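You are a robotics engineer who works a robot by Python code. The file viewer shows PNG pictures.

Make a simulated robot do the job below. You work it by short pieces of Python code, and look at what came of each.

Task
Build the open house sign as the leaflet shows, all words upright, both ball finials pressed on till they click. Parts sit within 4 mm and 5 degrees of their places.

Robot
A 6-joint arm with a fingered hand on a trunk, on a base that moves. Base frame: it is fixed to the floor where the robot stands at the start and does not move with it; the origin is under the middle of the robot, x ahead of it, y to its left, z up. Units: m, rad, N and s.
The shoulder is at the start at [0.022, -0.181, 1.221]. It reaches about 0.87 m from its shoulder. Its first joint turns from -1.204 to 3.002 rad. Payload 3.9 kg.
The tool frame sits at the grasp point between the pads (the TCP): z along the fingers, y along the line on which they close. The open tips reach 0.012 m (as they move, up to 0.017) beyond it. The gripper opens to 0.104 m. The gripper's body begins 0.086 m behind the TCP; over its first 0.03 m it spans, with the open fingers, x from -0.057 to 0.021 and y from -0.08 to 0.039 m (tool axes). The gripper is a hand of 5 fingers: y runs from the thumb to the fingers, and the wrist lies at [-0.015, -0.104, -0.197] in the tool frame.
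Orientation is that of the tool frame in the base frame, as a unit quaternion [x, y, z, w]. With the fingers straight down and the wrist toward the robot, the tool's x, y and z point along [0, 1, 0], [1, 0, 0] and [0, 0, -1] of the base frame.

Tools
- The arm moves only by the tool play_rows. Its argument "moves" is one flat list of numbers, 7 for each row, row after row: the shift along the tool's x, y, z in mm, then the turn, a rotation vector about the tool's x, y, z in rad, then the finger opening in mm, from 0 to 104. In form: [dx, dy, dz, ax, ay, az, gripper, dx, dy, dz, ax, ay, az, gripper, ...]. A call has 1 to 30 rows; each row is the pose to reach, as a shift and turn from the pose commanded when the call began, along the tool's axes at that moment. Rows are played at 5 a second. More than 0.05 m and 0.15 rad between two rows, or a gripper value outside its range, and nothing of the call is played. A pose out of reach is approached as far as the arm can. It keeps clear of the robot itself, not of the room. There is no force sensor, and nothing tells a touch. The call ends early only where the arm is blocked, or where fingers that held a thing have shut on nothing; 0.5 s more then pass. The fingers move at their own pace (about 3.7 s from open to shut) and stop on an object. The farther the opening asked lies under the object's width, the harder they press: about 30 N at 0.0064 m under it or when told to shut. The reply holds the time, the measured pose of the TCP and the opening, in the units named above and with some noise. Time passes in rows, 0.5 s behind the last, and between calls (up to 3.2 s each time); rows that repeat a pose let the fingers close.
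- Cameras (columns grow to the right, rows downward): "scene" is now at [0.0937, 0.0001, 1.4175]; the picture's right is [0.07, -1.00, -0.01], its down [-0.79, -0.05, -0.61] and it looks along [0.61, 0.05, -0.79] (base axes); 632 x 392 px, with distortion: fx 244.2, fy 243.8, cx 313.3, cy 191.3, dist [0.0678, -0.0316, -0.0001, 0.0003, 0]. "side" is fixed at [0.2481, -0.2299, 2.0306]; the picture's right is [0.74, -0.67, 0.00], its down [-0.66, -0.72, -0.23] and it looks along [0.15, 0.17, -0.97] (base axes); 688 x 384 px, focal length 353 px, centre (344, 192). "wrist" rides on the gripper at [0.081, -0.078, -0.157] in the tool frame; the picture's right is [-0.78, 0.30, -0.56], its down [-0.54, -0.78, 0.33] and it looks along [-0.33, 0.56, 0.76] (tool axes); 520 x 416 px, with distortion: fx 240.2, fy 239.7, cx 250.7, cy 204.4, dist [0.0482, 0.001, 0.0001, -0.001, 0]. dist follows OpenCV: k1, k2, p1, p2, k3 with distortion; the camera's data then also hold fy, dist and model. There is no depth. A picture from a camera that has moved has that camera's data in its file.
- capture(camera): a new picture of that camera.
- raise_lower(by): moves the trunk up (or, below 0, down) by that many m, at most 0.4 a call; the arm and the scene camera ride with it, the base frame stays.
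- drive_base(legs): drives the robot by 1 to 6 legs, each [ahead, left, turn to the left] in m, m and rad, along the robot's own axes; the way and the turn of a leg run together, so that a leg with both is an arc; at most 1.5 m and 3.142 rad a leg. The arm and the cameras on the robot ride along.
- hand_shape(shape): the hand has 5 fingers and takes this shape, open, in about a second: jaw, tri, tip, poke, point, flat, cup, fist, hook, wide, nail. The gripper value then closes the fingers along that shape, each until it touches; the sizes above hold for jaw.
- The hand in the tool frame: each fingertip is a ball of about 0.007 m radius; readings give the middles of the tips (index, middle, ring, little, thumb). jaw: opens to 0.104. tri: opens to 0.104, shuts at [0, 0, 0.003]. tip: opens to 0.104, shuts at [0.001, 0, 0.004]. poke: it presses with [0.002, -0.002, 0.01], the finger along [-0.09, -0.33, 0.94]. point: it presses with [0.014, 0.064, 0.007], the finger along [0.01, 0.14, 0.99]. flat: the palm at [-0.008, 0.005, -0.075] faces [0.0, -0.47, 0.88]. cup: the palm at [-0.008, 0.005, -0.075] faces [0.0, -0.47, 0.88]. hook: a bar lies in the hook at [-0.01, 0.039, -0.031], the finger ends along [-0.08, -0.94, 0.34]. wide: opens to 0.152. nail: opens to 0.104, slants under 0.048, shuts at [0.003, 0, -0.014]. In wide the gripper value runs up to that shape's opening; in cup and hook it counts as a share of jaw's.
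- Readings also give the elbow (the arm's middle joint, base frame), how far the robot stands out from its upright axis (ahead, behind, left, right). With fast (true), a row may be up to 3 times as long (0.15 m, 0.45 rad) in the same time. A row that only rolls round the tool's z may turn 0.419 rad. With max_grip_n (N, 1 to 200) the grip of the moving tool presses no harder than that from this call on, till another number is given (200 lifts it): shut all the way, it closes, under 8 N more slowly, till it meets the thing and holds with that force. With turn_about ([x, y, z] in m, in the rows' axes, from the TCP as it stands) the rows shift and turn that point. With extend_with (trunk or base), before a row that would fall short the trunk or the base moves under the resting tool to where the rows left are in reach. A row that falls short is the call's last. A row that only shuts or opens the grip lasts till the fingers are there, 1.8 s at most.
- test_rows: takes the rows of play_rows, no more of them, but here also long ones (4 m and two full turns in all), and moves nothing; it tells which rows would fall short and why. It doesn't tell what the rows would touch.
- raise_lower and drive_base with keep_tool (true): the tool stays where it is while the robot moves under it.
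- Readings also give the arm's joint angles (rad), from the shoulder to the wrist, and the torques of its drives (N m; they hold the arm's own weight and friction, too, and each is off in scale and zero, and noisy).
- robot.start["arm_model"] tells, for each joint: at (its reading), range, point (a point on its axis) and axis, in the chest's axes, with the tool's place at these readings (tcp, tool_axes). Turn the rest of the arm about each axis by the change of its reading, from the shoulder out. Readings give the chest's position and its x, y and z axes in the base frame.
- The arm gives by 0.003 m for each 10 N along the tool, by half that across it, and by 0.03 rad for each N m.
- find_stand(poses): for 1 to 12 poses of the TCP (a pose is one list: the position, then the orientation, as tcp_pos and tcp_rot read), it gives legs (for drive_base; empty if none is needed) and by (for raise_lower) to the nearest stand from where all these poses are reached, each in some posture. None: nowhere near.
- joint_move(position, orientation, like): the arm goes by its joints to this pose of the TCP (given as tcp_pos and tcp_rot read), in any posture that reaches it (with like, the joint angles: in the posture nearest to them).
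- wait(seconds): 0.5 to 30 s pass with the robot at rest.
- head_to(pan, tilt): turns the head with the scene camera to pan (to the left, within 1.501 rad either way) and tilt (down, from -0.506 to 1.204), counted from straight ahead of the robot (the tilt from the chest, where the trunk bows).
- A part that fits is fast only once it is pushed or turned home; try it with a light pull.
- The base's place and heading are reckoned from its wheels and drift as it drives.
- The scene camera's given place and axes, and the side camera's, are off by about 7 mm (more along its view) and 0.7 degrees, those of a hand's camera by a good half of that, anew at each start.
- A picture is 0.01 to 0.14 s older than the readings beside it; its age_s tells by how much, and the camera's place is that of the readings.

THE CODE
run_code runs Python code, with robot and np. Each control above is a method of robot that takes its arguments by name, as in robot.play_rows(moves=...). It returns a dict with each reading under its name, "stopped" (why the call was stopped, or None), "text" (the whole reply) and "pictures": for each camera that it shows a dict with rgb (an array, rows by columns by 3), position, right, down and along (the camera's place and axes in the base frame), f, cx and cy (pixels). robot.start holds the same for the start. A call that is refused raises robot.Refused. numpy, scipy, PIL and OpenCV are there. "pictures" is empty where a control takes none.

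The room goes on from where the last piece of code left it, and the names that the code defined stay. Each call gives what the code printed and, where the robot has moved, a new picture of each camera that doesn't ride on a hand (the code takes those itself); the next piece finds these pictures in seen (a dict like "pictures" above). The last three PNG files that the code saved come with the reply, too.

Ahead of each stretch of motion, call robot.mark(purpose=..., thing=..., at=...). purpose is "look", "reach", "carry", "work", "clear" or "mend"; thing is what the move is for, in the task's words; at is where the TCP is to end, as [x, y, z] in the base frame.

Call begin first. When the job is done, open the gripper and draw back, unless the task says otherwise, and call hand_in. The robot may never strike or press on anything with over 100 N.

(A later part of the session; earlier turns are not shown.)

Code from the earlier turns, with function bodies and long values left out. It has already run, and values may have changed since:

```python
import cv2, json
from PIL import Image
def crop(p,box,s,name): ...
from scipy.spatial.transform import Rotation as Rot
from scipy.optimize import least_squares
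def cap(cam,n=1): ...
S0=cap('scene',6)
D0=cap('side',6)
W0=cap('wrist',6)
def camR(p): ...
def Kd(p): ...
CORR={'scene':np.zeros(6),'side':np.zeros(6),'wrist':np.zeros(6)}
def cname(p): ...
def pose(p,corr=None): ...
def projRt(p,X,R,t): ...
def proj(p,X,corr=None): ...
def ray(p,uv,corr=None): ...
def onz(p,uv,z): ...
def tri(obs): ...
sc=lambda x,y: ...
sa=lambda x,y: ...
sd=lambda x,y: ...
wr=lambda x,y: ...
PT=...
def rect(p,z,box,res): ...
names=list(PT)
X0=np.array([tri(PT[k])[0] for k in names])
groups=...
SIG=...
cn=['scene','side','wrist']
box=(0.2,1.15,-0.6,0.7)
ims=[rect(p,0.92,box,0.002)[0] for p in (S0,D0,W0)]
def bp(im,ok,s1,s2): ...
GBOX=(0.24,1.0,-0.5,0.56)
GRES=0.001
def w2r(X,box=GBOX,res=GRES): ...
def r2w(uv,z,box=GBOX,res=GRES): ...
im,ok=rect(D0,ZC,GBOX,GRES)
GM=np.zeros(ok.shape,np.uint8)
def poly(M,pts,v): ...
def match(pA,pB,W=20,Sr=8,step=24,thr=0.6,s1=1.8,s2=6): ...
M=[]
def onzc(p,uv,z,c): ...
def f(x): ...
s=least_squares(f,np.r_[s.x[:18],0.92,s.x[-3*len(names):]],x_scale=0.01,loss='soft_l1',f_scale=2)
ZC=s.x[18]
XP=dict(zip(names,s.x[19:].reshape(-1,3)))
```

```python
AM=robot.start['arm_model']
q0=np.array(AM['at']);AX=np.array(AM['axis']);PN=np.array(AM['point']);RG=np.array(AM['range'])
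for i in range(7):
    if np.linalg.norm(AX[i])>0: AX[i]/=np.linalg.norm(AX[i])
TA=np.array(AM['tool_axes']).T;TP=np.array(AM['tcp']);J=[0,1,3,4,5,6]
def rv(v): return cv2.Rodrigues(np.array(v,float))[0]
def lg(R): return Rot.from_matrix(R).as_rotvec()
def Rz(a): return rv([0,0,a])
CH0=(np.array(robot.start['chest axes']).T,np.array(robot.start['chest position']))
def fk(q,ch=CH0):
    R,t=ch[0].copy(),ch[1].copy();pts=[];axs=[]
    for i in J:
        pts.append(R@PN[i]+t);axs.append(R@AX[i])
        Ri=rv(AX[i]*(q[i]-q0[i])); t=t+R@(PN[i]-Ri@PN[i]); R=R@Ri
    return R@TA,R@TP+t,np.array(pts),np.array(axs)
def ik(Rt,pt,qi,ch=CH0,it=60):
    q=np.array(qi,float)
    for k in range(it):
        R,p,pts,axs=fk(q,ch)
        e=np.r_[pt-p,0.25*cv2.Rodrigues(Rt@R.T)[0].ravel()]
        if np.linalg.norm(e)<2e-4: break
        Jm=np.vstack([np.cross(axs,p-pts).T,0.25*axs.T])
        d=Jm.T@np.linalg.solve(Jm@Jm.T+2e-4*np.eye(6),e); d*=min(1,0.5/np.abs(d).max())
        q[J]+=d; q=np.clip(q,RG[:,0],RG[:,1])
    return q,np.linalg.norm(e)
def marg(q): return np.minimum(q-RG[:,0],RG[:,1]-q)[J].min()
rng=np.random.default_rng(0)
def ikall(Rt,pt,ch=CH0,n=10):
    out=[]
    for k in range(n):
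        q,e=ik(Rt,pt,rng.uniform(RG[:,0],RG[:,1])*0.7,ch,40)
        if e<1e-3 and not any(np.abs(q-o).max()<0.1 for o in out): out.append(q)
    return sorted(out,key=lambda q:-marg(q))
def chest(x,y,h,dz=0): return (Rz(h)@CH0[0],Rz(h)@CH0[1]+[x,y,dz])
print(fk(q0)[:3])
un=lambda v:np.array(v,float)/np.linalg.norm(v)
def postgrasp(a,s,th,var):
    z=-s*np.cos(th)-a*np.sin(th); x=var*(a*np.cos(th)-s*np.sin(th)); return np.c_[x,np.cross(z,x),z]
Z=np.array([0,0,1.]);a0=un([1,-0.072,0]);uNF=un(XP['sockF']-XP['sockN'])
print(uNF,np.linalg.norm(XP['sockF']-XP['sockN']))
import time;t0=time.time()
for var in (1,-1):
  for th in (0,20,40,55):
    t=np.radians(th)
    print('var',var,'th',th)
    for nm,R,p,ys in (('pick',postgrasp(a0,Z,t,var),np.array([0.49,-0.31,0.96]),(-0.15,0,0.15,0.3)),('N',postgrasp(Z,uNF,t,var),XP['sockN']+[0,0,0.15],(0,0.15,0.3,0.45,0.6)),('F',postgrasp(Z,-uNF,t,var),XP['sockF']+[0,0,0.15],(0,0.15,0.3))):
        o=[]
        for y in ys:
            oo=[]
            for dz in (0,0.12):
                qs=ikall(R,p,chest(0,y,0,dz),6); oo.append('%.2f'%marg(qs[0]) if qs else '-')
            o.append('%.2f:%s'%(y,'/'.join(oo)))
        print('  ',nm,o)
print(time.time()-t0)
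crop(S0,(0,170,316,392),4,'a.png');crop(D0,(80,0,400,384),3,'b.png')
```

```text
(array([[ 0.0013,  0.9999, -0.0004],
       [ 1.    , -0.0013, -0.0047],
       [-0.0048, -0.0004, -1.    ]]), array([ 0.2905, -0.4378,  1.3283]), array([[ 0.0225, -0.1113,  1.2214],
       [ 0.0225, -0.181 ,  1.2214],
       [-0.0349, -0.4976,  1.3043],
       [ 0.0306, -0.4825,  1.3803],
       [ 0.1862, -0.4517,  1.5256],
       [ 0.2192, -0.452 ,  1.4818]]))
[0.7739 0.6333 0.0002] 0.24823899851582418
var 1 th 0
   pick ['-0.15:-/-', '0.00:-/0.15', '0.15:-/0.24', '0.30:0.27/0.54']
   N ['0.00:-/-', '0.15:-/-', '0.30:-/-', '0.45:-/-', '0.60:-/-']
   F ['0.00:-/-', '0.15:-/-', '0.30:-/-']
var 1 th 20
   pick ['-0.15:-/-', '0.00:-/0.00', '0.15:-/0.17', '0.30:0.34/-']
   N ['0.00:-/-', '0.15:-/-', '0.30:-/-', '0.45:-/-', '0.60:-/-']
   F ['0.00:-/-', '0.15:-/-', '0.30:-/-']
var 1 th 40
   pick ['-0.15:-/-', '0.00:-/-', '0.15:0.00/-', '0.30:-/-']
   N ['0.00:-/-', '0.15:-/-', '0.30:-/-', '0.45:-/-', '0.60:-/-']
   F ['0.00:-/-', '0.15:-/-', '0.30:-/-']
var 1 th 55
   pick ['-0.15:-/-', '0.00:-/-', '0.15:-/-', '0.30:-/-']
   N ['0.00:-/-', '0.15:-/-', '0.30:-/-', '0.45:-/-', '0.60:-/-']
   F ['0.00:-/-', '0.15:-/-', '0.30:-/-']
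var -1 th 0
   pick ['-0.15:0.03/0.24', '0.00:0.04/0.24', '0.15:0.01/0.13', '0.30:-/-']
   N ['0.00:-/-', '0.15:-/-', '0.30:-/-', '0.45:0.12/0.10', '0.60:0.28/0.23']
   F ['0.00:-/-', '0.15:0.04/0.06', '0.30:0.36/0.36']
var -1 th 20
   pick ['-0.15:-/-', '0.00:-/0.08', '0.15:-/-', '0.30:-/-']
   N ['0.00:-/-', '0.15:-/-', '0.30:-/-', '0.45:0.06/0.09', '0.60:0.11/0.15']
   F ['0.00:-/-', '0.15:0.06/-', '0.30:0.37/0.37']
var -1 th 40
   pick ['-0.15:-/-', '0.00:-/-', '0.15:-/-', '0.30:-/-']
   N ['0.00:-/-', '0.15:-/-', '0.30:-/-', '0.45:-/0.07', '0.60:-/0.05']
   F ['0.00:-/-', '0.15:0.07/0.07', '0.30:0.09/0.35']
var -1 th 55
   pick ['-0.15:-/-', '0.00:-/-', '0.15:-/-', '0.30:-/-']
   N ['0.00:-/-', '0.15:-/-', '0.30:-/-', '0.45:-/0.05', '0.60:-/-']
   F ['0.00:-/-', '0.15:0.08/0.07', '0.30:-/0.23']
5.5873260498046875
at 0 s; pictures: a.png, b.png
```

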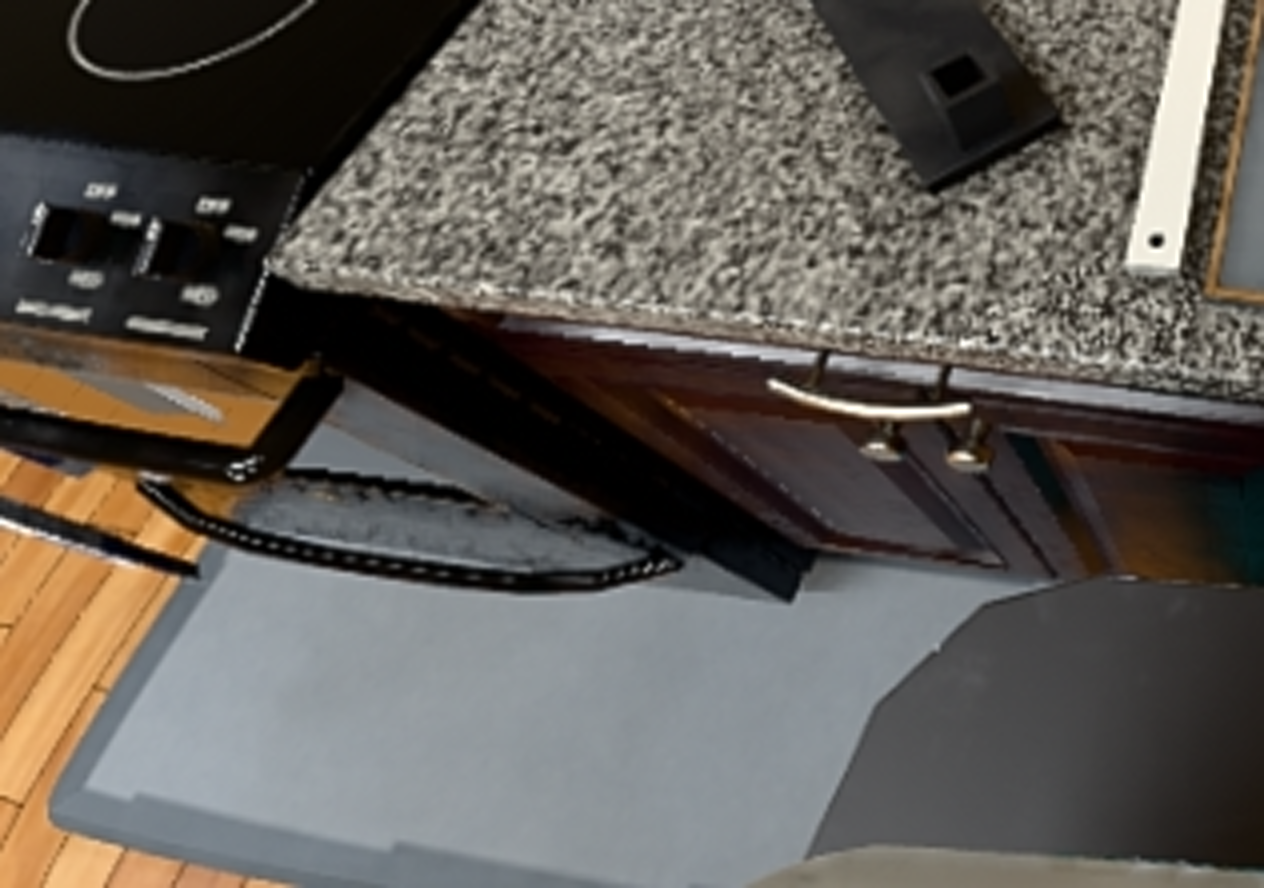

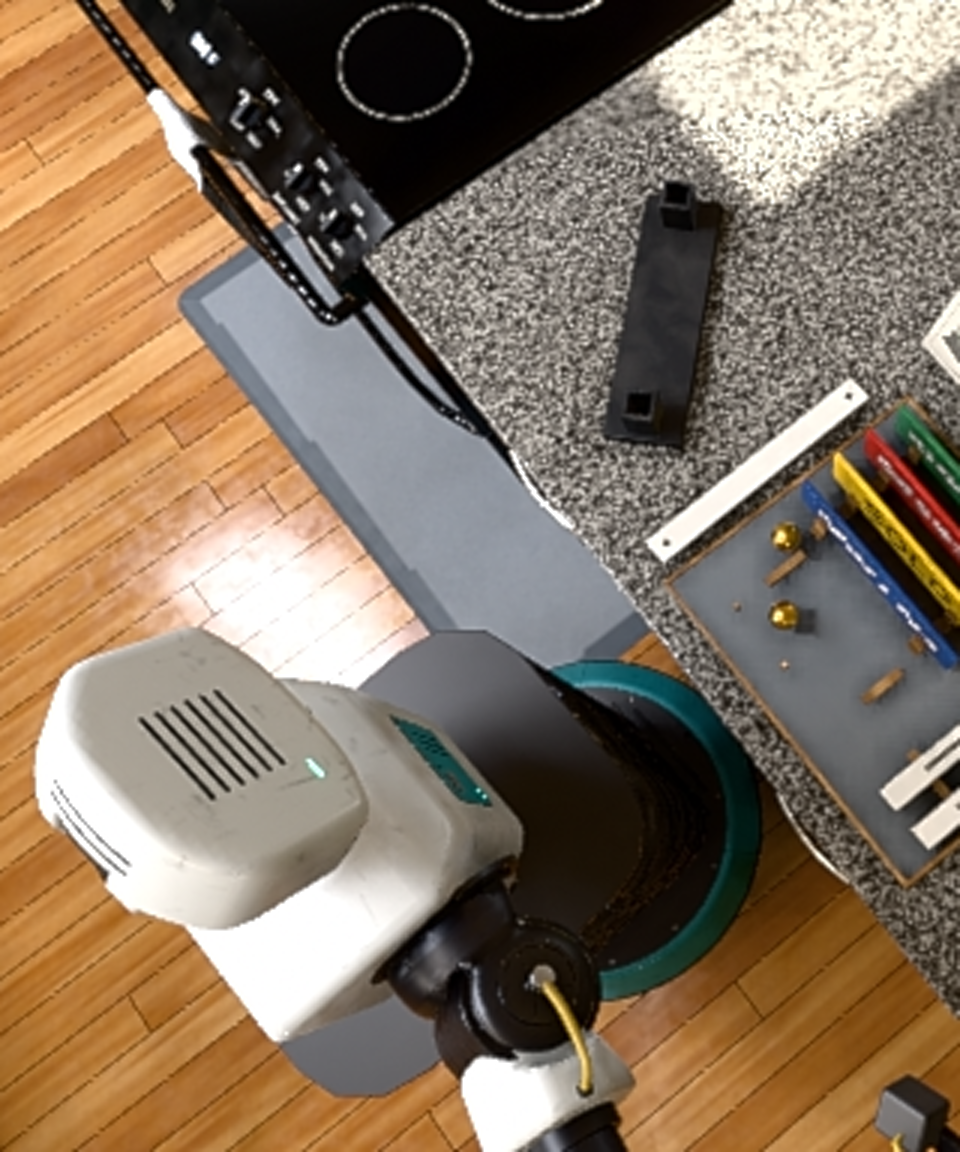

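```python
s2=lambda x,y:(S0,np.array([x/4,170+y/4])); d2=lambda x,y:(D0,np.array([80+x/3,y/3]))
print('handle up',tri([s2(245,470),d2(330,318)]))
print('handle low',tri([s2(630,572),d2(452,414)]))
print('panel corner',tri([s2(238,350),d2(340,283)]))
print('stove floor',onz(*s2(790,600),0),'cab floor',onz(*s2(815,560),0),onz(*s2(1060,580),0))
print('drawer handle',tri([s2(770,385),d2(512,455)]),tri([s2(968,410),d2(570,525)]))
print('mat',onz(*d2(180,300),0),onz(*d2(648,628),0))
def best(R,p,ch,seeds):
    b=None
    for q in seeds:
        q,e=ik(R,p,q,ch,30)
        if e<1e-3 and (b is None or marg(q)>marg(b)): b=q
    return b
def scan(R,p,xs,ys,hs,dzs):
    seeds=[]
    for y in ys:
        for h in hs:
            for q in ikall(R,p,chest(xs[0],y,h,dzs[-1]),3):
                if not any(np.abs(q-o).max()<1.2 for o in seeds): seeds.append(q)
    for x in xs:
      for dz in dzs:
        print(' x',x,'dz',dz,'h',hs); bb=None
        for y in ys:
            o=[]
            for h in hs:
                q=best(R,p,chest(x,y,h,dz),seeds); o.append('  - ' if q is None else '%.2f'%marg(q))
                if q is not None and (bb is None or marg(q)>marg(bb)): bb=q
            print('   y %.2f'%y,*o)
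        print('   ',bb)
for th in (0,):
    t=np.radians(th)
    print('N',th);scan(postgrasp(Z,uNF,t,-1),XP['sockN']+[0,0,0.14],[-0.02],[0.1,0.2,0.3,0.4,0.5,0.6],[-0.4,-0.2,0,0.2,0.4,0.6,0.8],[0,0.12])
    print('F',th);scan(postgrasp(Z,-uNF,t,-1),XP['sockF']+[0,0,0.14],[0],[-0.1,0,0.1,0.2,0.3],[0,0.2,0.4,0.6,0.8],[0.12])
    print('pick',th);scan(postgrasp(a0,Z,t,-1),np.array([0.48,-0.31,0.96]),[0],[-0.1,0,0.1,0.2,0.3],[-0.2,0,0.2,0.4,0.6],[0.12])
```

```text
handle up (array([0.2354, 0.615 , 0.8138]), array([ 0.7321, -0.3052, -1.6264, -0.0951]))
handle low (array([0.2826, 0.6693, 0.3077]), array([-0.9904, -0.0027,  1.2659,  0.6342]))
panel corner (array([0.276 , 0.5792, 0.8979]), array([-0.04  ,  0.0152,  0.0879,  0.0078]))
stove floor [0.3153 0.6292 0.    ] cab floor [0.363  0.6138 0.    ] [0.356  0.2857 0.    ]
drawer handle (array([0.2906, 0.3075, 0.8439]), array([ 0.5356,  0.0778, -0.6701, -0.5163])) (array([0.2863, 0.1929, 0.832 ]), array([-0.8101, -0.2762,  0.7262,  1.0024]))
mat [0.0252 1.4248 0.    ] [0.2889 0.2358 0.    ]
N 0
 x -0.02 dz 0 h [-0.4, -0.2, 0, 0.2, 0.4, 0.6, 0.8]
   y 0.10   -    -    -    -    -    -    - 
   y 0.20   -    -    -    -    -    -    - 
   y 0.30   -    -    -    -  0.02   -    - 
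   y 0.40   -    -  0.04 0.10 0.07   -    - 
   y 0.50   -  0.03 0.17 0.17   -    -    - 
   y 0.60 0.03 0.23 0.27 0.09   -    -    - 
    [0.7244 0.036  0.     1.7339 1.4264 1.7353 2.2857]
 x -0.02 dz 0.12 h [-0.4, -0.2, 0, 0.2, 0.4, 0.6, 0.8]
   y 0.10   -    -    -    -    -    -    - 
   y 0.20   -    -    -    -    -    -    - 
   y 0.30   -    -    -    -    -    -    - 
   y 0.40   -    -  0.00 0.06   -    -    - 
   y 0.50   -  0.06 0.17 0.07   -    -    - 
   y 0.60 0.06 0.24 0.23 0.08   -    -    - 
    [ 0.733  -0.1588  0.      0.9061 -1.6973 -1.7076 -0.0276]
F 0
 x 0 dz 0.12 h [0, 0.2, 0.4, 0.6, 0.8]
   y -0.10   -    -  0.05 0.24 0.47
   y 0.00   -  0.01 0.20 0.41 0.67
   y 0.10   -  0.17 0.38 0.63 0.92
   y 0.20 0.16 0.37 0.61 0.90 0.76
   y 0.30 0.36 0.59 0.86 0.87   - 
    [ 0.2192  0.5224  0.      1.5666 -1.3255  0.5574  0.3228]
pick 0
 x 0 dz 0.12 h [-0.2, 0, 0.2, 0.4, 0.6]
   y -0.10 0.18 0.25 0.43 0.86   - 
   y 0.00 0.18 0.24 0.47   -    - 
   y 0.10 0.26 0.22 0.39   -    - 
   y 0.20   -    -  0.17 0.43 0.37
   y 0.30   -    -    -    -    - 
    [-0.154   1.1441  0.      1.5014 -1.3315  1.1446  1.7597]
at 0 s; pictures: none, as the robot has not moved
```

```python
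def down(yaw,tilt=0):
    # tool z down, tool y at heading yaw; tilt about tool x
    y=np.array([np.cos(yaw),np.sin(yaw),0]);z=-Z; return np.c_[np.cross(y,z),y,z]@rv([tilt,0,0])
C=(XP['sockN']+XP['sockF'])/2; yawS=np.arctan2(uNF[1],uNF[0])
for a,b in (((985,605),(487,632)),((875,710),(440,632)),((1095,578),(550,670)),((985,605),(440,632)),((875,710),(390,665)),((1095,578),(487,632))): print(a,b,*tri([s2(*a),d2(*b)]))
ys=[0,0.1,0.2,0.3,0.4];hs=[0,0.2,0.4,0.6,0.8,1.0]
T={'pick+1':(postgrasp(a0,Z,0,1),[0.48,-0.285,0.96]),'F+1':(postgrasp(Z,-uNF,0,1),XP['sockF']+[0,0,0.12]),
'green':(down(-0.07),[0.6,-0.114,0.99]),'blue':(down(-0.07),[0.477,-0.105,0.99]),
'boardhi':(down(yawS-np.pi/2),[C[0],C[1],1.26]),'boardlo':(down(yawS-np.pi/2),[C[0],C[1],1.05]),
'rail':(down(-np.pi/2),[0.47,0.07,0.945]),'fin':(down(0),[0.38,-0.07,0.97]),'finF':(down(0.3),[0.61,0.35,1.24])}
for k,(R,p) in T.items():
    print(k);scan(R,np.array(p),[0],ys,hs,[0.12])
```

```text
(985, 605) (487, 632) [0.1539 0.1078 1.0078] [ 0.2866  0.1288 -0.2735 -0.5387]
(875, 710) (440, 632) [0.1198 0.1397 1.0049] [ 0.2629  0.095  -0.3214 -0.4726]
(1095, 578) (550, 670) [0.1772 0.0749 0.9328] [ 3.2436  1.8915 -1.8831 -6.2666]
(985, 605) (440, 632) [0.1337 0.077  1.1341] [-2.0665 -0.9008  2.547   4.7853]
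(875, 710) (390, 665) [0.1025 0.0697 1.2113] [ 0.1026  0.037  -0.1963 -0.2877]
(1095, 578) (487, 632) [0.153  0.0606 1.0806] [-3.3543 -1.819   2.7274  7.6228]
pick+1
 x 0 dz 0.12 h [0, 0.2, 0.4, 0.6, 0.8, 1.0]
   y 0.00 0.14   -    -    -    -    - 
   y 0.10 0.16 0.01 0.01   -    -    - 
   y 0.20 0.25 0.16   -    -    -    - 
   y 0.30 0.44 0.38   -    -    -    - 
   y 0.40 0.46 0.67   -    -    -    - 
    [ 0.4296  0.9168  0.      0.8635  0.1937 -1.3413  1.4015]
F+1
 x 0 dz 0.12 h [0, 0.2, 0.4, 0.6, 0.8, 1.0]
   y 0.00   -    -    -    -  0.15 0.41
   y 0.10   -    -    -  0.09 0.34 0.49
   y 0.20   -    -  0.12 0.37 0.38 0.29
   y 0.30   -  0.17 0.36 0.34 0.24 0.18
   y 0.40   -  0.17 0.36 0.26 0.20   - 
    [ 0.1293  0.2507  0.      2.0227  2.1154  1.1532 -0.573 ]
green
 x 0 dz 0.12 h [0, 0.2, 0.4, 0.6, 0.8, 1.0]
   y 0.00 0.09 0.33 0.47 0.49   -    - 
   y 0.10 0.35 0.54 0.60   -    -    - 
   y 0.20 0.61 0.65 0.66   -    -    - 
   y 0.30 0.71 0.84   -    -    -    - 
   y 0.40 0.83 0.96   -    -    -    - 
    [ 0.3569  0.9536  0.      1.2599  0.8877 -1.0471  0.018 ]
blue
 x 0 dz 0.12 h [0, 0.2, 0.4, 0.6, 0.8, 1.0]
   y 0.00   -  0.12 0.27 0.12   -    - 
   y 0.10 0.27 0.32 0.18   -    -    - 
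   y 0.20 0.48 0.36   -    -    -    - 
   y 0.30 0.60   -    -    -    -    - 
   y 0.40 0.83   -    -    -    -    - 
    [ 0.1044  0.9818  0.      1.6876  0.8749 -1.0566  0.1914]
boardhi
 x 0 dz 0.12 h [0, 0.2, 0.4, 0.6, 0.8, 1.0]
   y 0.00   -    -    -    -    -    - 
   y 0.10   -    -    -    -    -    - 
   y 0.20   -    -    -    -    -    - 
   y 0.30   -    -    -    -    -    - 
   y 0.40   -    -    -    -    -    - 
    None
boardlo
 x 0 dz 0.12 h [0, 0.2, 0.4, 0.6, 0.8, 1.0]
   y 0.00   -    -    -    -  0.01   - 
   y 0.10   -    -    -    -    -    - 
   y 0.20   -    -  0.02 0.06   -    - 
   y 0.30   -  0.02 0.07   -    -    - 
   y 0.40 0.10 0.09 0.02   -    -    - 
    [ 0.4677 -0.2969  0.      1.9806  2.3234  1.8368 -2.6522]
rail
 x 0 dz 0.12 h [0, 0.2, 0.4, 0.6, 0.8, 1.0]
   y 0.00   -    -    -    -    -    - 
   y 0.10   -    -    -    -    -    - 
   y 0.20 0.04 0.09   -    -    -    - 
   y 0.30 0.13 0.05   -    -    -    - 
   y 0.40 0.19 0.03   -    -    -    - 
    [ 0.4118 -0.0102  0.      1.5119 -0.6789 -1.8141  1.3834]
fin
 x 0 dz 0.12 h [0, 0.2, 0.4, 0.6, 0.8, 1.0]
   y 0.00   -    -    -  0.01   -    - 
   y 0.10 0.03 0.15 0.06   -    -    - 
   y 0.20 0.36   -    -    -    -    - 
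   y 0.30 0.57   -    -    -    -    - 
   y 0.40   -    -    -    -    -    - 
    [-0.4507  1.5972  0.      1.9425 -2.2291  0.551  -2.3756]
finF
 x 0 dz 0.12 h [0, 0.2, 0.4, 0.6, 0.8, 1.0]
   y 0.00   -    -  0.01 0.04 0.23 0.15
   y 0.10   -    -    -  0.13 0.08   - 
   y 0.20   -    -  0.05 0.03   -  0.35
   y 0.30   -  0.02 0.00   -  0.32   - 
   y 0.40 0.02 0.00 0.00 0.35   -    - 
    [-0.065   2.0877  0.      2.1608  1.2486 -1.0806  1.5519]
at 0 s; pictures: none, as the robot has not moved
```

```python
import math
def pk1(w,u,v):
    u=u-w*(w@u);v=v-w*(w@v); return math.atan2(w@np.cross(u,v),u@v)
def pk2(w1,w2,u,v):
    c=w1@w2; al=(c*(w2@u)-w1@v)/(c*c-1); be=(c*(w1@v)-w2@u)/(c*c-1); n=np.cross(w1,w2)
    g2=(u@u-al*al-be*be-2*al*be*c)/(n@n)
    if g2<0: return []
    o=[]
    for g in (g2**.5,-g2**.5):
        z=al*w1+be*w2+g*n; o.append((pk1(w1,z,v),pk1(w2,u,z)))
    return o
WT=TA.T@(PN[5]-TP)
wrap=lambda a:(a+np.pi)%(2*np.pi)-np.pi
def aik(Rt,pt,ch):
    R=ch[0].T@Rt; w=ch[0].T@(pt+Rt@WT-ch[1]); d=np.linalg.norm(w-PN[1])
    a=AX[3];u=PN[5]-PN[3];v=PN[1]-PN[3]; up=u-a*(a@u);vp=v-a*(a@v); dp2=d*d-(a@(u-v))**2
    c=(up@up+vp@vp-dp2)/(2*np.linalg.norm(up)*np.linalg.norm(vp))
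    if abs(c)>1: return []
    t0=pk1(a,u,v);out=[]
    for t in (t0-math.acos(c),t0+math.acos(c)):
        q3=wrap(q0[3]+t)
        if q3<0.3: continue
        R3=rv(a*t); w1=PN[3]+R3@u-PN[1]
        for ta,tb in pk2(AX[0],AX[1],w1,w-PN[1]):
            Rw=(rv(AX[0]*ta)@rv(AX[1]*tb)@R3).T@R@TA.T
            for tc,td in pk2(AX[4],AX[5],AX[6],Rw@AX[6]):
                R6=(rv(AX[4]*tc)@rv(AX[5]*td)).T@Rw; te=pk1(AX[6],AX[5],R6@AX[5])
                out.append(wrap(q0+np.array([ta,tb,0,t,tc,td,te])))
    return sorted(out,key=lambda q:-marg(q))
print(aik(*fk(q0)[:2],CH0))
def scan2(Ls,ys,hs,x=0,dz=0.12,neg=True):
    print('     h',*['%5.2f'%h for h in hs])
    for y in ys:
        o=[]
        for h in hs:
            m=9
            for R,p in Ls:
                qs=[q for q in aik(R,np.array(p),chest(x,y,h,dz)) if (q[5]<0 or not neg)]
                m=min(m,min(marg(qs[0]),qs[0][3]-0.45) if qs else -9)
            o.append('   - ' if m<0 else '%5.2f'%m)
        print('y %5.2f'%y,*o)
ys=[-0.2,-0.1,0,0.1,0.2,0.3,0.4,0.5,0.6];hs=[-0.2,0,0.2,0.4,0.6,0.8,1.0,1.2,1.4,1.6]
T={'board+129':[(down(yawS+np.pi/2),[C[0],C[1],z]) for z in (1.26,1.15,1.05)],
'board-51':[(down(yawS-np.pi/2),[C[0],C[1],z]) for z in (1.26,1.15,1.05)],
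'pickboards':[(down(-0.07),[x,-0.11,z]) for x in (0.477,0.6) for z in (0.99,1.08)],
'rail':[(down(np.pi/2),[0.47,0.07,0.945])],
'F-1':[(postgrasp(Z,-uNF,0,-1),XP['sockF']+[0,0,z]) for z in (0.1,0.17)],
'N-1':[(postgrasp(Z,uNF,0,-1),XP['sockN']+[0,0,z]) for z in (0.1,0.17)],
'pick-1':[(postgrasp(a0,Z,0,-1),[0.48,-0.285,z]) for z in (0.96,1.05)],
'fin':[(down(0.8),[0.38,-0.07,0.97]),(down(0.8),[0.44,-0.01,0.97])],
'finNF':[(down(1.5),[0.61,0.35,1.24]),(down(1.5),[0.42,0.19,1.24])]}
for k,L in T.items(): print(k);scan2(L,ys,hs)
```

```text
[array([ 0.9533,  1.8658,  0.    ,  2.0263,  1.9434, -1.6811,  0.4348]), array([ 0.9533,  1.8658,  0.    ,  2.0263, -1.1982,  1.6812, -2.7068]), array([ 1.2949,  1.4385,  0.    ,  2.0263,  1.7499, -2.1638,  0.5482]), array([ 1.2949,  1.4385,  0.    ,  2.0263, -1.3918,  2.1638, -2.5934])]
board+129
     h -0.20  0.00  0.20  0.40  0.60  0.80  1.00  1.20  1.40  1.60
y -0.20    -     -     -     -     -     -     -     -     -   0.19
y -0.10    -     -     -     -     -     -     -     -   0.17    - 
y  0.00    -     -     -     -     -     -     -   0.09    -     - 
y  0.10    -     -     -     -     -     -   0.03    -     -     - 
y  0.20    -     -     -     -     -     -     -     -     -     - 
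y  0.30    -     -     -     -     -     -     -     -     -     - 
y  0.40    -     -     -     -   0.20    -     -     -     -     - 
y  0.50    -     -     -     -     -     -     -     -     -     - 
y  0.60    -     -     -   0.04    -     -     -     -     -     - 
board-51
     h -0.20  0.00  0.20  0.40  0.60  0.80  1.00  1.20  1.40  1.60
y -0.20    -     -     -     -     -     -     -     -     -     - 
y -0.10    -     -     -     -     -     -     -     -     -   0.10
y  0.00    -     -     -     -     -     -     -     -   0.00    - 
y  0.10    -     -     -     -     -     -     -     -     -     - 
y  0.20    -     -     -     -     -     -     -     -     -     - 
y  0.30    -     -     -     -     -     -     -     -     -     - 
y  0.40    -     -     -     -   0.03    -     -     -     -     - 
y  0.50    -     -     -   0.10    -     -     -     -     -     - 
y  0.60    -     -   0.08    -     -     -     -     -     -     - 
pickboards
     h -0.20  0.00  0.20  0.40  0.60  0.80  1.00  1.20  1.40  1.60
y -0.20    -     -     -     -     -     -     -     -     -     - 
y -0.10    -     -   0.01    -     -     -     -     -     -     - 
y  0.00    -   0.01    -     -     -     -     -     -     -     - 
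y  0.10  0.01    -   0.04    -     -     -     -     -     -     - 
y  0.20  0.10  0.25    -     -     -     -     -     -     -     - 
y  0.30  0.29  0.41    -     -     -     -     -     -     -     - 
y  0.40  0.41  0.53    -     -     -     -     -     -     -     - 
y  0.50    -     -     -     -     -     -     -     -     -     - 
y  0.60    -     -     -     -     -     -     -     -     -     - 
rail
     h -0.20  0.00  0.20  0.40  0.60  0.80  1.00  1.20  1.40  1.60
y -0.20    -     -     -   0.12  0.30  0.37  0.53  0.42    -     - 
y -0.10    -     -   0.08  0.18  0.28  0.45  0.34    -     -     - 
y  0.00    -   0.04  0.07  0.19  0.44  0.33    -     -     -     - 
y  0.10    -     -   0.11  0.38  0.39    -     -     -     -     - 
y  0.20    -   0.02  0.24  0.52    -     -     -     -     -     - 
y  0.30    -   0.08  0.38  0.65    -     -     -     -     -     - 
y  0.40    -   0.10  0.43    -     -     -     -     -     -     - 
y  0.50  0.03  0.05  0.31    -     -     -     -     -     -     - 
y  0.60    -     -     -     -     -     -     -     -     -     - 
F-1
     h -0.20  0.00  0.20  0.40  0.60  0.80  1.00  1.20  1.40  1.60
y -0.20    -     -     -     -     -   0.11  0.48  0.84  0.84  0.73
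y -0.10    -     -     -   0.02  0.27  0.50  0.76  0.66  0.55    - 
y  0.00    -     -   0.00  0.20  0.44  0.67  0.54  0.43    -     - 
y  0.10    -     -   0.17  0.41  0.56  0.48  0.37    -     -     - 
y  0.20    -   0.16  0.35  0.46  0.49  0.08    -     -     -     - 
y  0.30  0.16  0.28  0.36  0.37  0.05    -     -     -     -     - 
y  0.40  0.17  0.26  0.28  0.10    -     -     -     -     -     - 
y  0.50  0.10  0.17  0.13  0.01    -     -     -     -     -     - 
y  0.60    -   0.04    -     -     -     -     -     -     -     - 
N-1
     h -0.20  0.00  0.20  0.40  0.60  0.80  1.00  1.20  1.40  1.60
y -0.20    -     -     -     -     -     -     -     -     -     - 
y -0.10    -     -     -     -     -     -     -     -     -     - 
y  0.00    -     -     -     -     -     -     -     -     -     - 
y  0.10    -     -     -     -     -     -     -     -     -     - 
y  0.20    -     -     -     -     -     -     -   0.01    -     - 
y  0.30    -     -     -     -     -     -   0.02    -     -     - 
y  0.40    -   0.02  0.05    -     -   0.02    -     -     -     - 
y  0.50  0.03  0.22  0.04    -   0.01    -     -     -     -     - 
y  0.60  0.26  0.22    -     -     -     -     -     -     -     - 
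pick-1
     h -0.20  0.00  0.20  0.40  0.60  0.80  1.00  1.20  1.40  1.60
y -0.20    -     -   0.06  0.36    -     -     -     -     -     - 
y -0.10    -     -   0.28    -     -     -     -     -     -     - 
y  0.00    -   0.01  0.44    -     -     -     -     -     -     - 
y  0.10    -   0.04  0.41    -     -     -     -     -     -     - 
y  0.20    -     -   0.14    -     -     -     -     -     -     - 
y  0.30    -     -     -     -     -     -     -     -     -     - 
y  0.40    -     -     -     -     -     -     -     -     -     - 
y  0.50    -     -     -     -     -     -     -     -     -     - 
y  0.60    -     -     -     -     -     -     -     -     -     - 
fin
     h -0.20  0.00  0.20  0.40  0.60  0.80  1.00  1.20  1.40  1.60
y -0.20    -     -     -     -   0.03    -     -     -     -     - 
y -0.10    -     -   0.01    -     -     -     -     -     -     - 
y  0.00    -   0.12  0.01    -     -     -     -     -     -     - 
y  0.10  0.11  0.14  0.04    -     -     -     -     -     -     - 
y  0.20  0.20  0.27    -     -     -     -     -     -     -     - 
y  0.30  0.33  0.49    -     -     -     -     -     -     -     - 
y  0.40  0.39  0.73    -     -     -     -     -     -     -     - 
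y  0.50  0.36  0.66    -     -     -     -     -     -     -     - 
y  0.60    -     -     -     -     -     -     -     -     -     - 
finNF
     h -0.20  0.00  0.20  0.40  0.60  0.80  1.00  1.20  1.40  1.60
y -0.20    -     -     -     -     -     -     -     -   0.31    - 
y -0.10    -     -     -     -     -     -     -   0.15    -     - 
y  0.00    -     -     -     -     -     -   0.05    -     -     - 
y  0.10    -     -     -     -     -     -     -     -     -     - 
y  0.20    -     -     -     -     -     -     -     -     -     - 
y  0.30    -     -     -     -     -     -     -     -     -     - 
y  0.40    -     -     -     -     -     -     -     -     -     - 
y  0.50    -     -     -     -     -     -     -     -     -     - 
y  0.60    -     -     -     -     -     -     -     -     -     -
at 0 s; pictures: none, as the robot has not moved
```

```python
def mg(Ls,ch,sg=-1):
    m=9
    for R,p in Ls:
        qs=[q for q in aik(R,np.array(p),ch) if q[5]*sg>=0]
        m=min(m,min(marg(qs[0]),qs[0][3]-0.45) if qs else -9)
        if m<0: break
    return m
def dn(yaw,phi=0,tilt=0): return down(yaw)@rv([0,phi,0])@rv([tilt,0,0])
def top(Ls,n=4,ys=np.arange(-0.1,0.61,0.05),hs=np.arange(-0.2,1.3,0.1),dzs=(0.12,),sg=-1):
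    o=sorted([(mg(Ls,chest(0,y,h,dz),sg),y,h,dz) for y in ys for h in hs for dz in dzs],reverse=True)[:n]
    return ' | '.join('%.2f y%.2f h%.1f'%t[:3] for t in o)
for ph in (0.3,0.5,0.7,0.9):
    pl=[(dn(yawS-np.pi/2,ph),[C[0],C[1],z]) for z in (1.26,1.05)]
    pk=[(dn(-0.07,ph),[x,-0.11,z]) for x in (0.477,0.6) for z in (0.99,1.08)]
    print('board',ph,'place',top(pl),'\n     both',top(pl+pk))
for ph in (-0.5,-0.8):
    pl=[(dn(yawS+np.pi/2,ph),[C[0],C[1],z]) for z in (1.26,1.05)]
    pk=[(dn(-0.07,ph),[x,-0.11,z]) for x in (0.477,0.6) for z in (0.99,1.08)]
    print('board129',ph,'place',top(pl),'\n     both',top(pl+pk))
for sg in (1,-1):
  for ph in (0,0.3,0.6):
    pl=[(dn(yawS+sg*np.pi/2,-sg*ph),[C[0],C[1],z]) for z in (1.23,1.18)]
    pk=[(dn(sg*np.pi/2-0.04,-sg*ph),[0.47,0.07,z]) for z in (0.94,1.0)]
    print('rail',sg,ph,'place',top(pl),'\n     both',top(pl+pk))
```

```text
board 0.3 place 0.21 y0.60 h0.2 | 0.16 y0.55 h0.2 | 0.13 y0.60 h0.1 | 0.08 y0.50 h0.3 
     both -0.01 y0.10 h1.2 | -0.01 y0.15 h1.2 | -0.01 y0.20 h1.0 | -0.02 y0.40 h0.5
board 0.5 place 0.18 y0.60 h0.1 | 0.09 y0.55 h0.1 | 0.07 y0.55 h0.2 | 0.05 y0.60 h0.0 
     both -0.01 y-0.10 h0.8 | -0.02 y0.05 h0.7 | -0.02 y0.10 h1.2 | -0.03 y-0.05 h0.8
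board 0.7 place 0.17 y0.60 h0.0 | 0.16 y0.60 h-0.1 | 0.09 y0.55 h0.0 | 0.08 y-0.05 h0.9 
     both -0.00 y0.30 h0.2 | -0.02 y0.50 h0.1 | -0.02 y-0.05 h1.0 | -0.02 y0.55 h-0.1
board 0.9 place 0.24 y0.60 h-0.2 | 0.19 y-0.05 h1.0 | 0.18 y0.60 h-0.1 | 0.16 y0.55 h-0.2 
     both -0.01 y0.50 h0.0 | -0.04 y0.35 h0.0 | -0.04 y0.40 h0.0 | -0.04 y0.45 h0.0
board129 -0.5 place 0.55 y0.45 h0.4 | 0.43 y0.35 h0.5 | 0.42 y-0.05 h1.2 | 0.37 y0.40 h0.4 
     both 0.04 y-0.10 h0.5 | -0.00 y-0.05 h0.3 | -0.00 y-0.05 h0.9 | -0.00 y0.50 h0.1
board129 -0.8 place 0.48 y0.50 h0.2 | 0.46 y0.55 h0.2 | 0.45 y0.45 h0.2 | 0.44 y0.40 h0.3 
     both 0.19 y0.40 h0.1 | 0.17 y0.30 h0.2 | 0.13 y0.35 h0.1 | 0.10 y-0.10 h0.6
rail 1 0 place 0.35 y0.20 h0.9 | 0.28 y0.50 h0.5 | 0.28 y0.40 h0.6 | 0.24 y0.25 h0.8 
     both 0.06 y-0.10 h0.6 | -0.02 y0.50 h0.4 | -0.02 y0.00 h1.1 | -0.02 y-0.05 h1.1
rail 1 0.3 place 0.38 y0.25 h0.7 | 0.36 y0.30 h0.6 | 0.34 y-0.05 h1.2 | 0.32 y0.00 h1.1 
     both 0.07 y-0.10 h0.4 | 0.04 y-0.10 h0.5 | -0.00 y-0.05 h0.3 | -0.00 y0.55 h0.3
rail 1 0.6 place 0.55 y0.50 h0.3 | 0.45 y0.45 h0.3 | 0.42 y-0.10 h1.2 | 0.39 y0.35 h0.4 
     both 0.10 y-0.10 h0.5 | 0.07 y-0.10 h0.6 | 0.07 y-0.10 h0.8 | 0.06 y-0.10 h0.7
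rail -1 0 place 0.23 y0.60 h0.3 | 0.15 y0.55 h0.3 | 0.12 y0.50 h0.4 | 0.12 y0.15 h1.2 
     both 0.11 y0.60 h0.2 | -0.01 y0.10 h1.2 | -0.03 y0.30 h0.8 | -0.05 y0.15 h1.1
rail -1 0.3 place 0.16 y0.60 h0.1 | 0.11 y0.55 h0.2 | 0.02 y0.50 h0.3 | -0.01 y0.45 h0.4 
     both 0.16 y0.60 h0.1 | -0.01 y0.45 h0.4 | -0.04 y0.20 h1.0 | -0.05 y0.40 h0.5
rail -1 0.6 place 0.17 y0.60 h0.0 | 0.08 y0.60 h-0.1 | 0.06 y-0.10 h0.9 | 0.05 y0.55 h0.1 
     both 0.17 y0.60 h0.0 | 0.08 y0.60 h-0.1 | 0.05 y0.55 h0.1 | 0.02 y0.60 h-0.2
at 0 s; pictures: none, as the robot has not moved
```

```python
Rp=postgrasp(a0,Z,0,-1)
for st in ((0,0,0),(0,0.05,0.15),(0,0.1,0.2)):
  for y in (-0.285,-0.331):
    for z in (0.96,1.02,1.08):
        print(st,y,z,[(q.round(2),round(marg(q),2)) for q in aik(Rp,np.array([0.48,y,z]),chest(*st,0.12)) if q[5]<0])
for st in ((-0.02,0.5,0),(-0.02,0.55,-0.05),(-0.04,0.55,0),(0,0.52,0)):
  for z in (0.09,0.17):
    q=[q for q in aik(postgrasp(Z,uNF,0,-1),XP['sockN']+[0,0,z],chest(*st,0.12)) if q[5]<0][0]
    print(st,q,marg(q),fk(q,chest(*st,0.12))[2][[2,4]])
def gam(p,g=0.5):
    q=dict(p);q['rgb']=(255*(p['rgb']/255.)**g).astype(np.uint8);return q
crop(gam(S0),(180,120,275,225),10,'a.png');crop(gam(D0),(272,52,332,155),10,'b.png');crop(W0,(50,125,195,270),7,'c.png')
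```

```text
(0, 0, 0) -0.285 0.96 [(array([ 0.52,  0.56,  0.  ,  1.53,  1.24, -1.89, -1.26]), np.float64(0.12)), (array([-1.18,  2.69,  0.  ,  1.53, -2.42, -0.73, -2.55]), np.float64(-0.12))]
(0, 0, 0) -0.285 1.02 [(array([ 0.58,  0.6 ,  0.  ,  1.63,  1.33, -1.96, -1.12]), np.float64(0.04)), (array([-1.01,  2.65,  0.  ,  1.63, -2.57, -0.73, -2.4 ]), np.float64(-0.08))]
(0, 0, 0) -0.285 1.08 [(array([ 0.67,  0.63,  0.  ,  1.68,  1.41, -2.04, -0.99]), np.float64(-0.03)), (array([-0.85,  2.62,  0.  ,  1.68, -2.7 , -0.76, -2.24]), np.float64(-0.06))]
(0, 0, 0) -0.331 0.96 [(array([ 0.56,  0.63,  0.  ,  1.42,  1.27, -1.89, -1.35]), np.float64(0.12)), (array([-1.22,  2.61,  0.  ,  1.42, -2.53, -0.81, -2.51]), np.float64(-0.06))]
(0, 0, 0) -0.331 1.02 [(array([ 0.61,  0.68,  0.  ,  1.52,  1.37, -1.96, -1.22]), np.float64(0.05)), (array([-1.04,  2.57,  0.  ,  1.52, -2.68, -0.81, -2.36]), np.float64(-0.0))]
(0, 0, 0) -0.331 1.08 [(array([-0.87,  2.54,  0.  ,  1.58, -2.82, -0.84, -2.2 ]), np.float64(0.03)), (array([ 0.69,  0.71,  0.  ,  1.58,  1.45, -2.03, -1.09]), np.float64(-0.03))]
(0, 0.05, 0.15) -0.285 0.96 [(array([ 0.32,  0.91,  0.  ,  1.52,  1.53, -1.66, -1.28]), np.float64(0.35)), (array([-1.11,  2.34,  0.  ,  1.52, -2.73, -0.72, -2.42]), np.float64(0.05))]
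(0, 0.05, 0.15) -0.285 1.02 [(array([ 0.36,  1.  ,  0.  ,  1.62,  1.63, -1.69, -1.16]), np.float64(0.32)), (array([-0.88,  2.26,  0.  ,  1.62, -3.02, -0.73, -2.14]), np.float64(-0.16))]
(0, 0.05, 0.15) -0.285 1.08 [(array([ 0.43,  1.06,  0.  ,  1.67,  1.72, -1.74, -1.06]), np.float64(0.27)), (array([-0.66,  2.2 ,  0.  ,  1.67,  3.03, -0.8 , -1.89]), np.float64(-0.17))]
(0, 0.05, 0.15) -0.331 0.96 [(array([ 0.36,  0.95,  0.  ,  1.38,  1.56, -1.69, -1.4 ]), np.float64(0.31)), (array([-1.16,  2.29,  0.  ,  1.38, -2.78, -0.83, -2.42]), np.float64(-0.01))]
(0, 0.05, 0.15) -0.331 1.02 [(array([ 0.38,  1.04,  0.  ,  1.48,  1.66, -1.72, -1.28]), np.float64(0.29)), (array([-0.91,  2.2 ,  0.  ,  1.48, -3.05, -0.84, -2.17]), np.float64(-0.19))]
(0, 0.05, 0.15) -0.331 1.08 [(array([ 0.45,  1.11,  0.  ,  1.54,  1.74, -1.77, -1.18]), np.float64(0.24)), (array([-0.69,  2.14,  0.  ,  1.54,  3.01, -0.92, -1.94]), np.float64(-0.14))]
(0, 0.1, 0.2) -0.285 0.96 [(array([ 0.25,  1.05,  0.  ,  1.4 ,  1.67, -1.59, -1.41]), np.float64(0.42)), (array([-1.11,  2.19,  0.  ,  1.4 , -2.88, -0.82, -2.37]), np.float64(-0.01))]
(0, 0.1, 0.2) -0.285 1.02 [(array([ 0.25,  1.17,  0.  ,  1.5 ,  1.79, -1.59, -1.31]), np.float64(0.42)), (array([-0.82,  2.08,  0.  ,  1.5 ,  3.06, -0.85, -2.06]), np.float64(-0.2))]
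(0, 0.1, 0.2) -0.285 1.08 [(array([ 0.29,  1.26,  0.  ,  1.56,  1.88, -1.61, -1.22]), np.float64(0.4)), (array([-0.55,  1.98,  0.  ,  1.56,  2.78, -0.96, -1.78]), np.float64(0.08))]
(0, 0.1, 0.2) -0.331 0.96 [(array([ 0.33,  1.06,  0.  ,  1.21,  1.65, -1.67, -1.55]), np.float64(0.33)), (array([-1.21,  2.17,  0.  ,  1.21, -2.83, -0.96, -2.43]), np.float64(-0.06))]
(0, 0.1, 0.2) -0.331 1.02 [(array([ 0.32,  1.17,  0.  ,  1.32,  1.77, -1.68, -1.44]), np.float64(0.33)), (array([-0.91,  2.07,  0.  ,  1.32,  3.13, -0.98, -2.16]), np.float64(-0.26))]
(0, 0.1, 0.2) -0.331 1.08 [(array([ 0.36,  1.25,  0.  ,  1.39,  1.86, -1.72, -1.35]), np.float64(0.29)), (array([-0.63,  1.98,  0.  ,  1.39,  2.86, -1.07, -1.91]), np.float64(0.01))]
(-0.02, 0.5, 0) [ 0.5616 -0.1196  0.      1.4147 -1.7749 -1.8129 -0.3709] 0.19423312983887975 [[0.1903 0.3584 1.0701]
 [0.4626 0.3729 1.2064]]
(-0.02, 0.5, 0) [ 0.6138 -0.1346  0.      1.5867 -1.8386 -1.7678 -0.5956] 0.23929325967507453 [[0.2039 0.3633 1.0808]
 [0.4396 0.375  1.2739]]
(-0.02, 0.55, -0.05) [ 0.5811 -0.0673  0.      1.3928 -1.7038 -1.7598 -0.3633] 0.24730685425865517 [[0.1882 0.3806 1.0724]
 [0.4611 0.3767 1.2079]]
(-0.02, 0.55, -0.05) [ 0.6322 -0.0755  0.      1.5666 -1.751  -1.729  -0.5894] 0.2781619150568382 [[0.2017 0.3826 1.0828]
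 [0.4378 0.3797 1.2756]]
(-0.04, 0.55, 0) [ 0.6241 -0.0108  0.      1.3289 -1.6613 -1.799  -0.3445] 0.2081382750928864 [[0.1881 0.3725 1.0804]
 [0.4639 0.3786 1.2099]]
(-0.04, 0.55, 0) [ 0.6705 -0.0121  0.      1.5085 -1.7119 -1.7735 -0.5745] 0.2336522045124858 [[0.2    0.3729 1.0902]
 [0.4399 0.3815 1.278 ]]
(0, 0.52, 0) [ 0.4901 -0.0824  0.      1.534  -1.7493 -1.7932 -0.4174] 0.21397264665493854 [[0.191  0.3662 1.0562]
 [0.4568 0.3755 1.2051]]
(0, 0.52, 0) [ 0.5511 -0.0934  0.      1.6982 -1.806  -1.7515 -0.6432] 0.2555884921091409 [[0.2079 0.3698 1.0673]
 [0.4342 0.3778 1.2715]]
at 0 s; pictures: a.png, b.png, c.png
```

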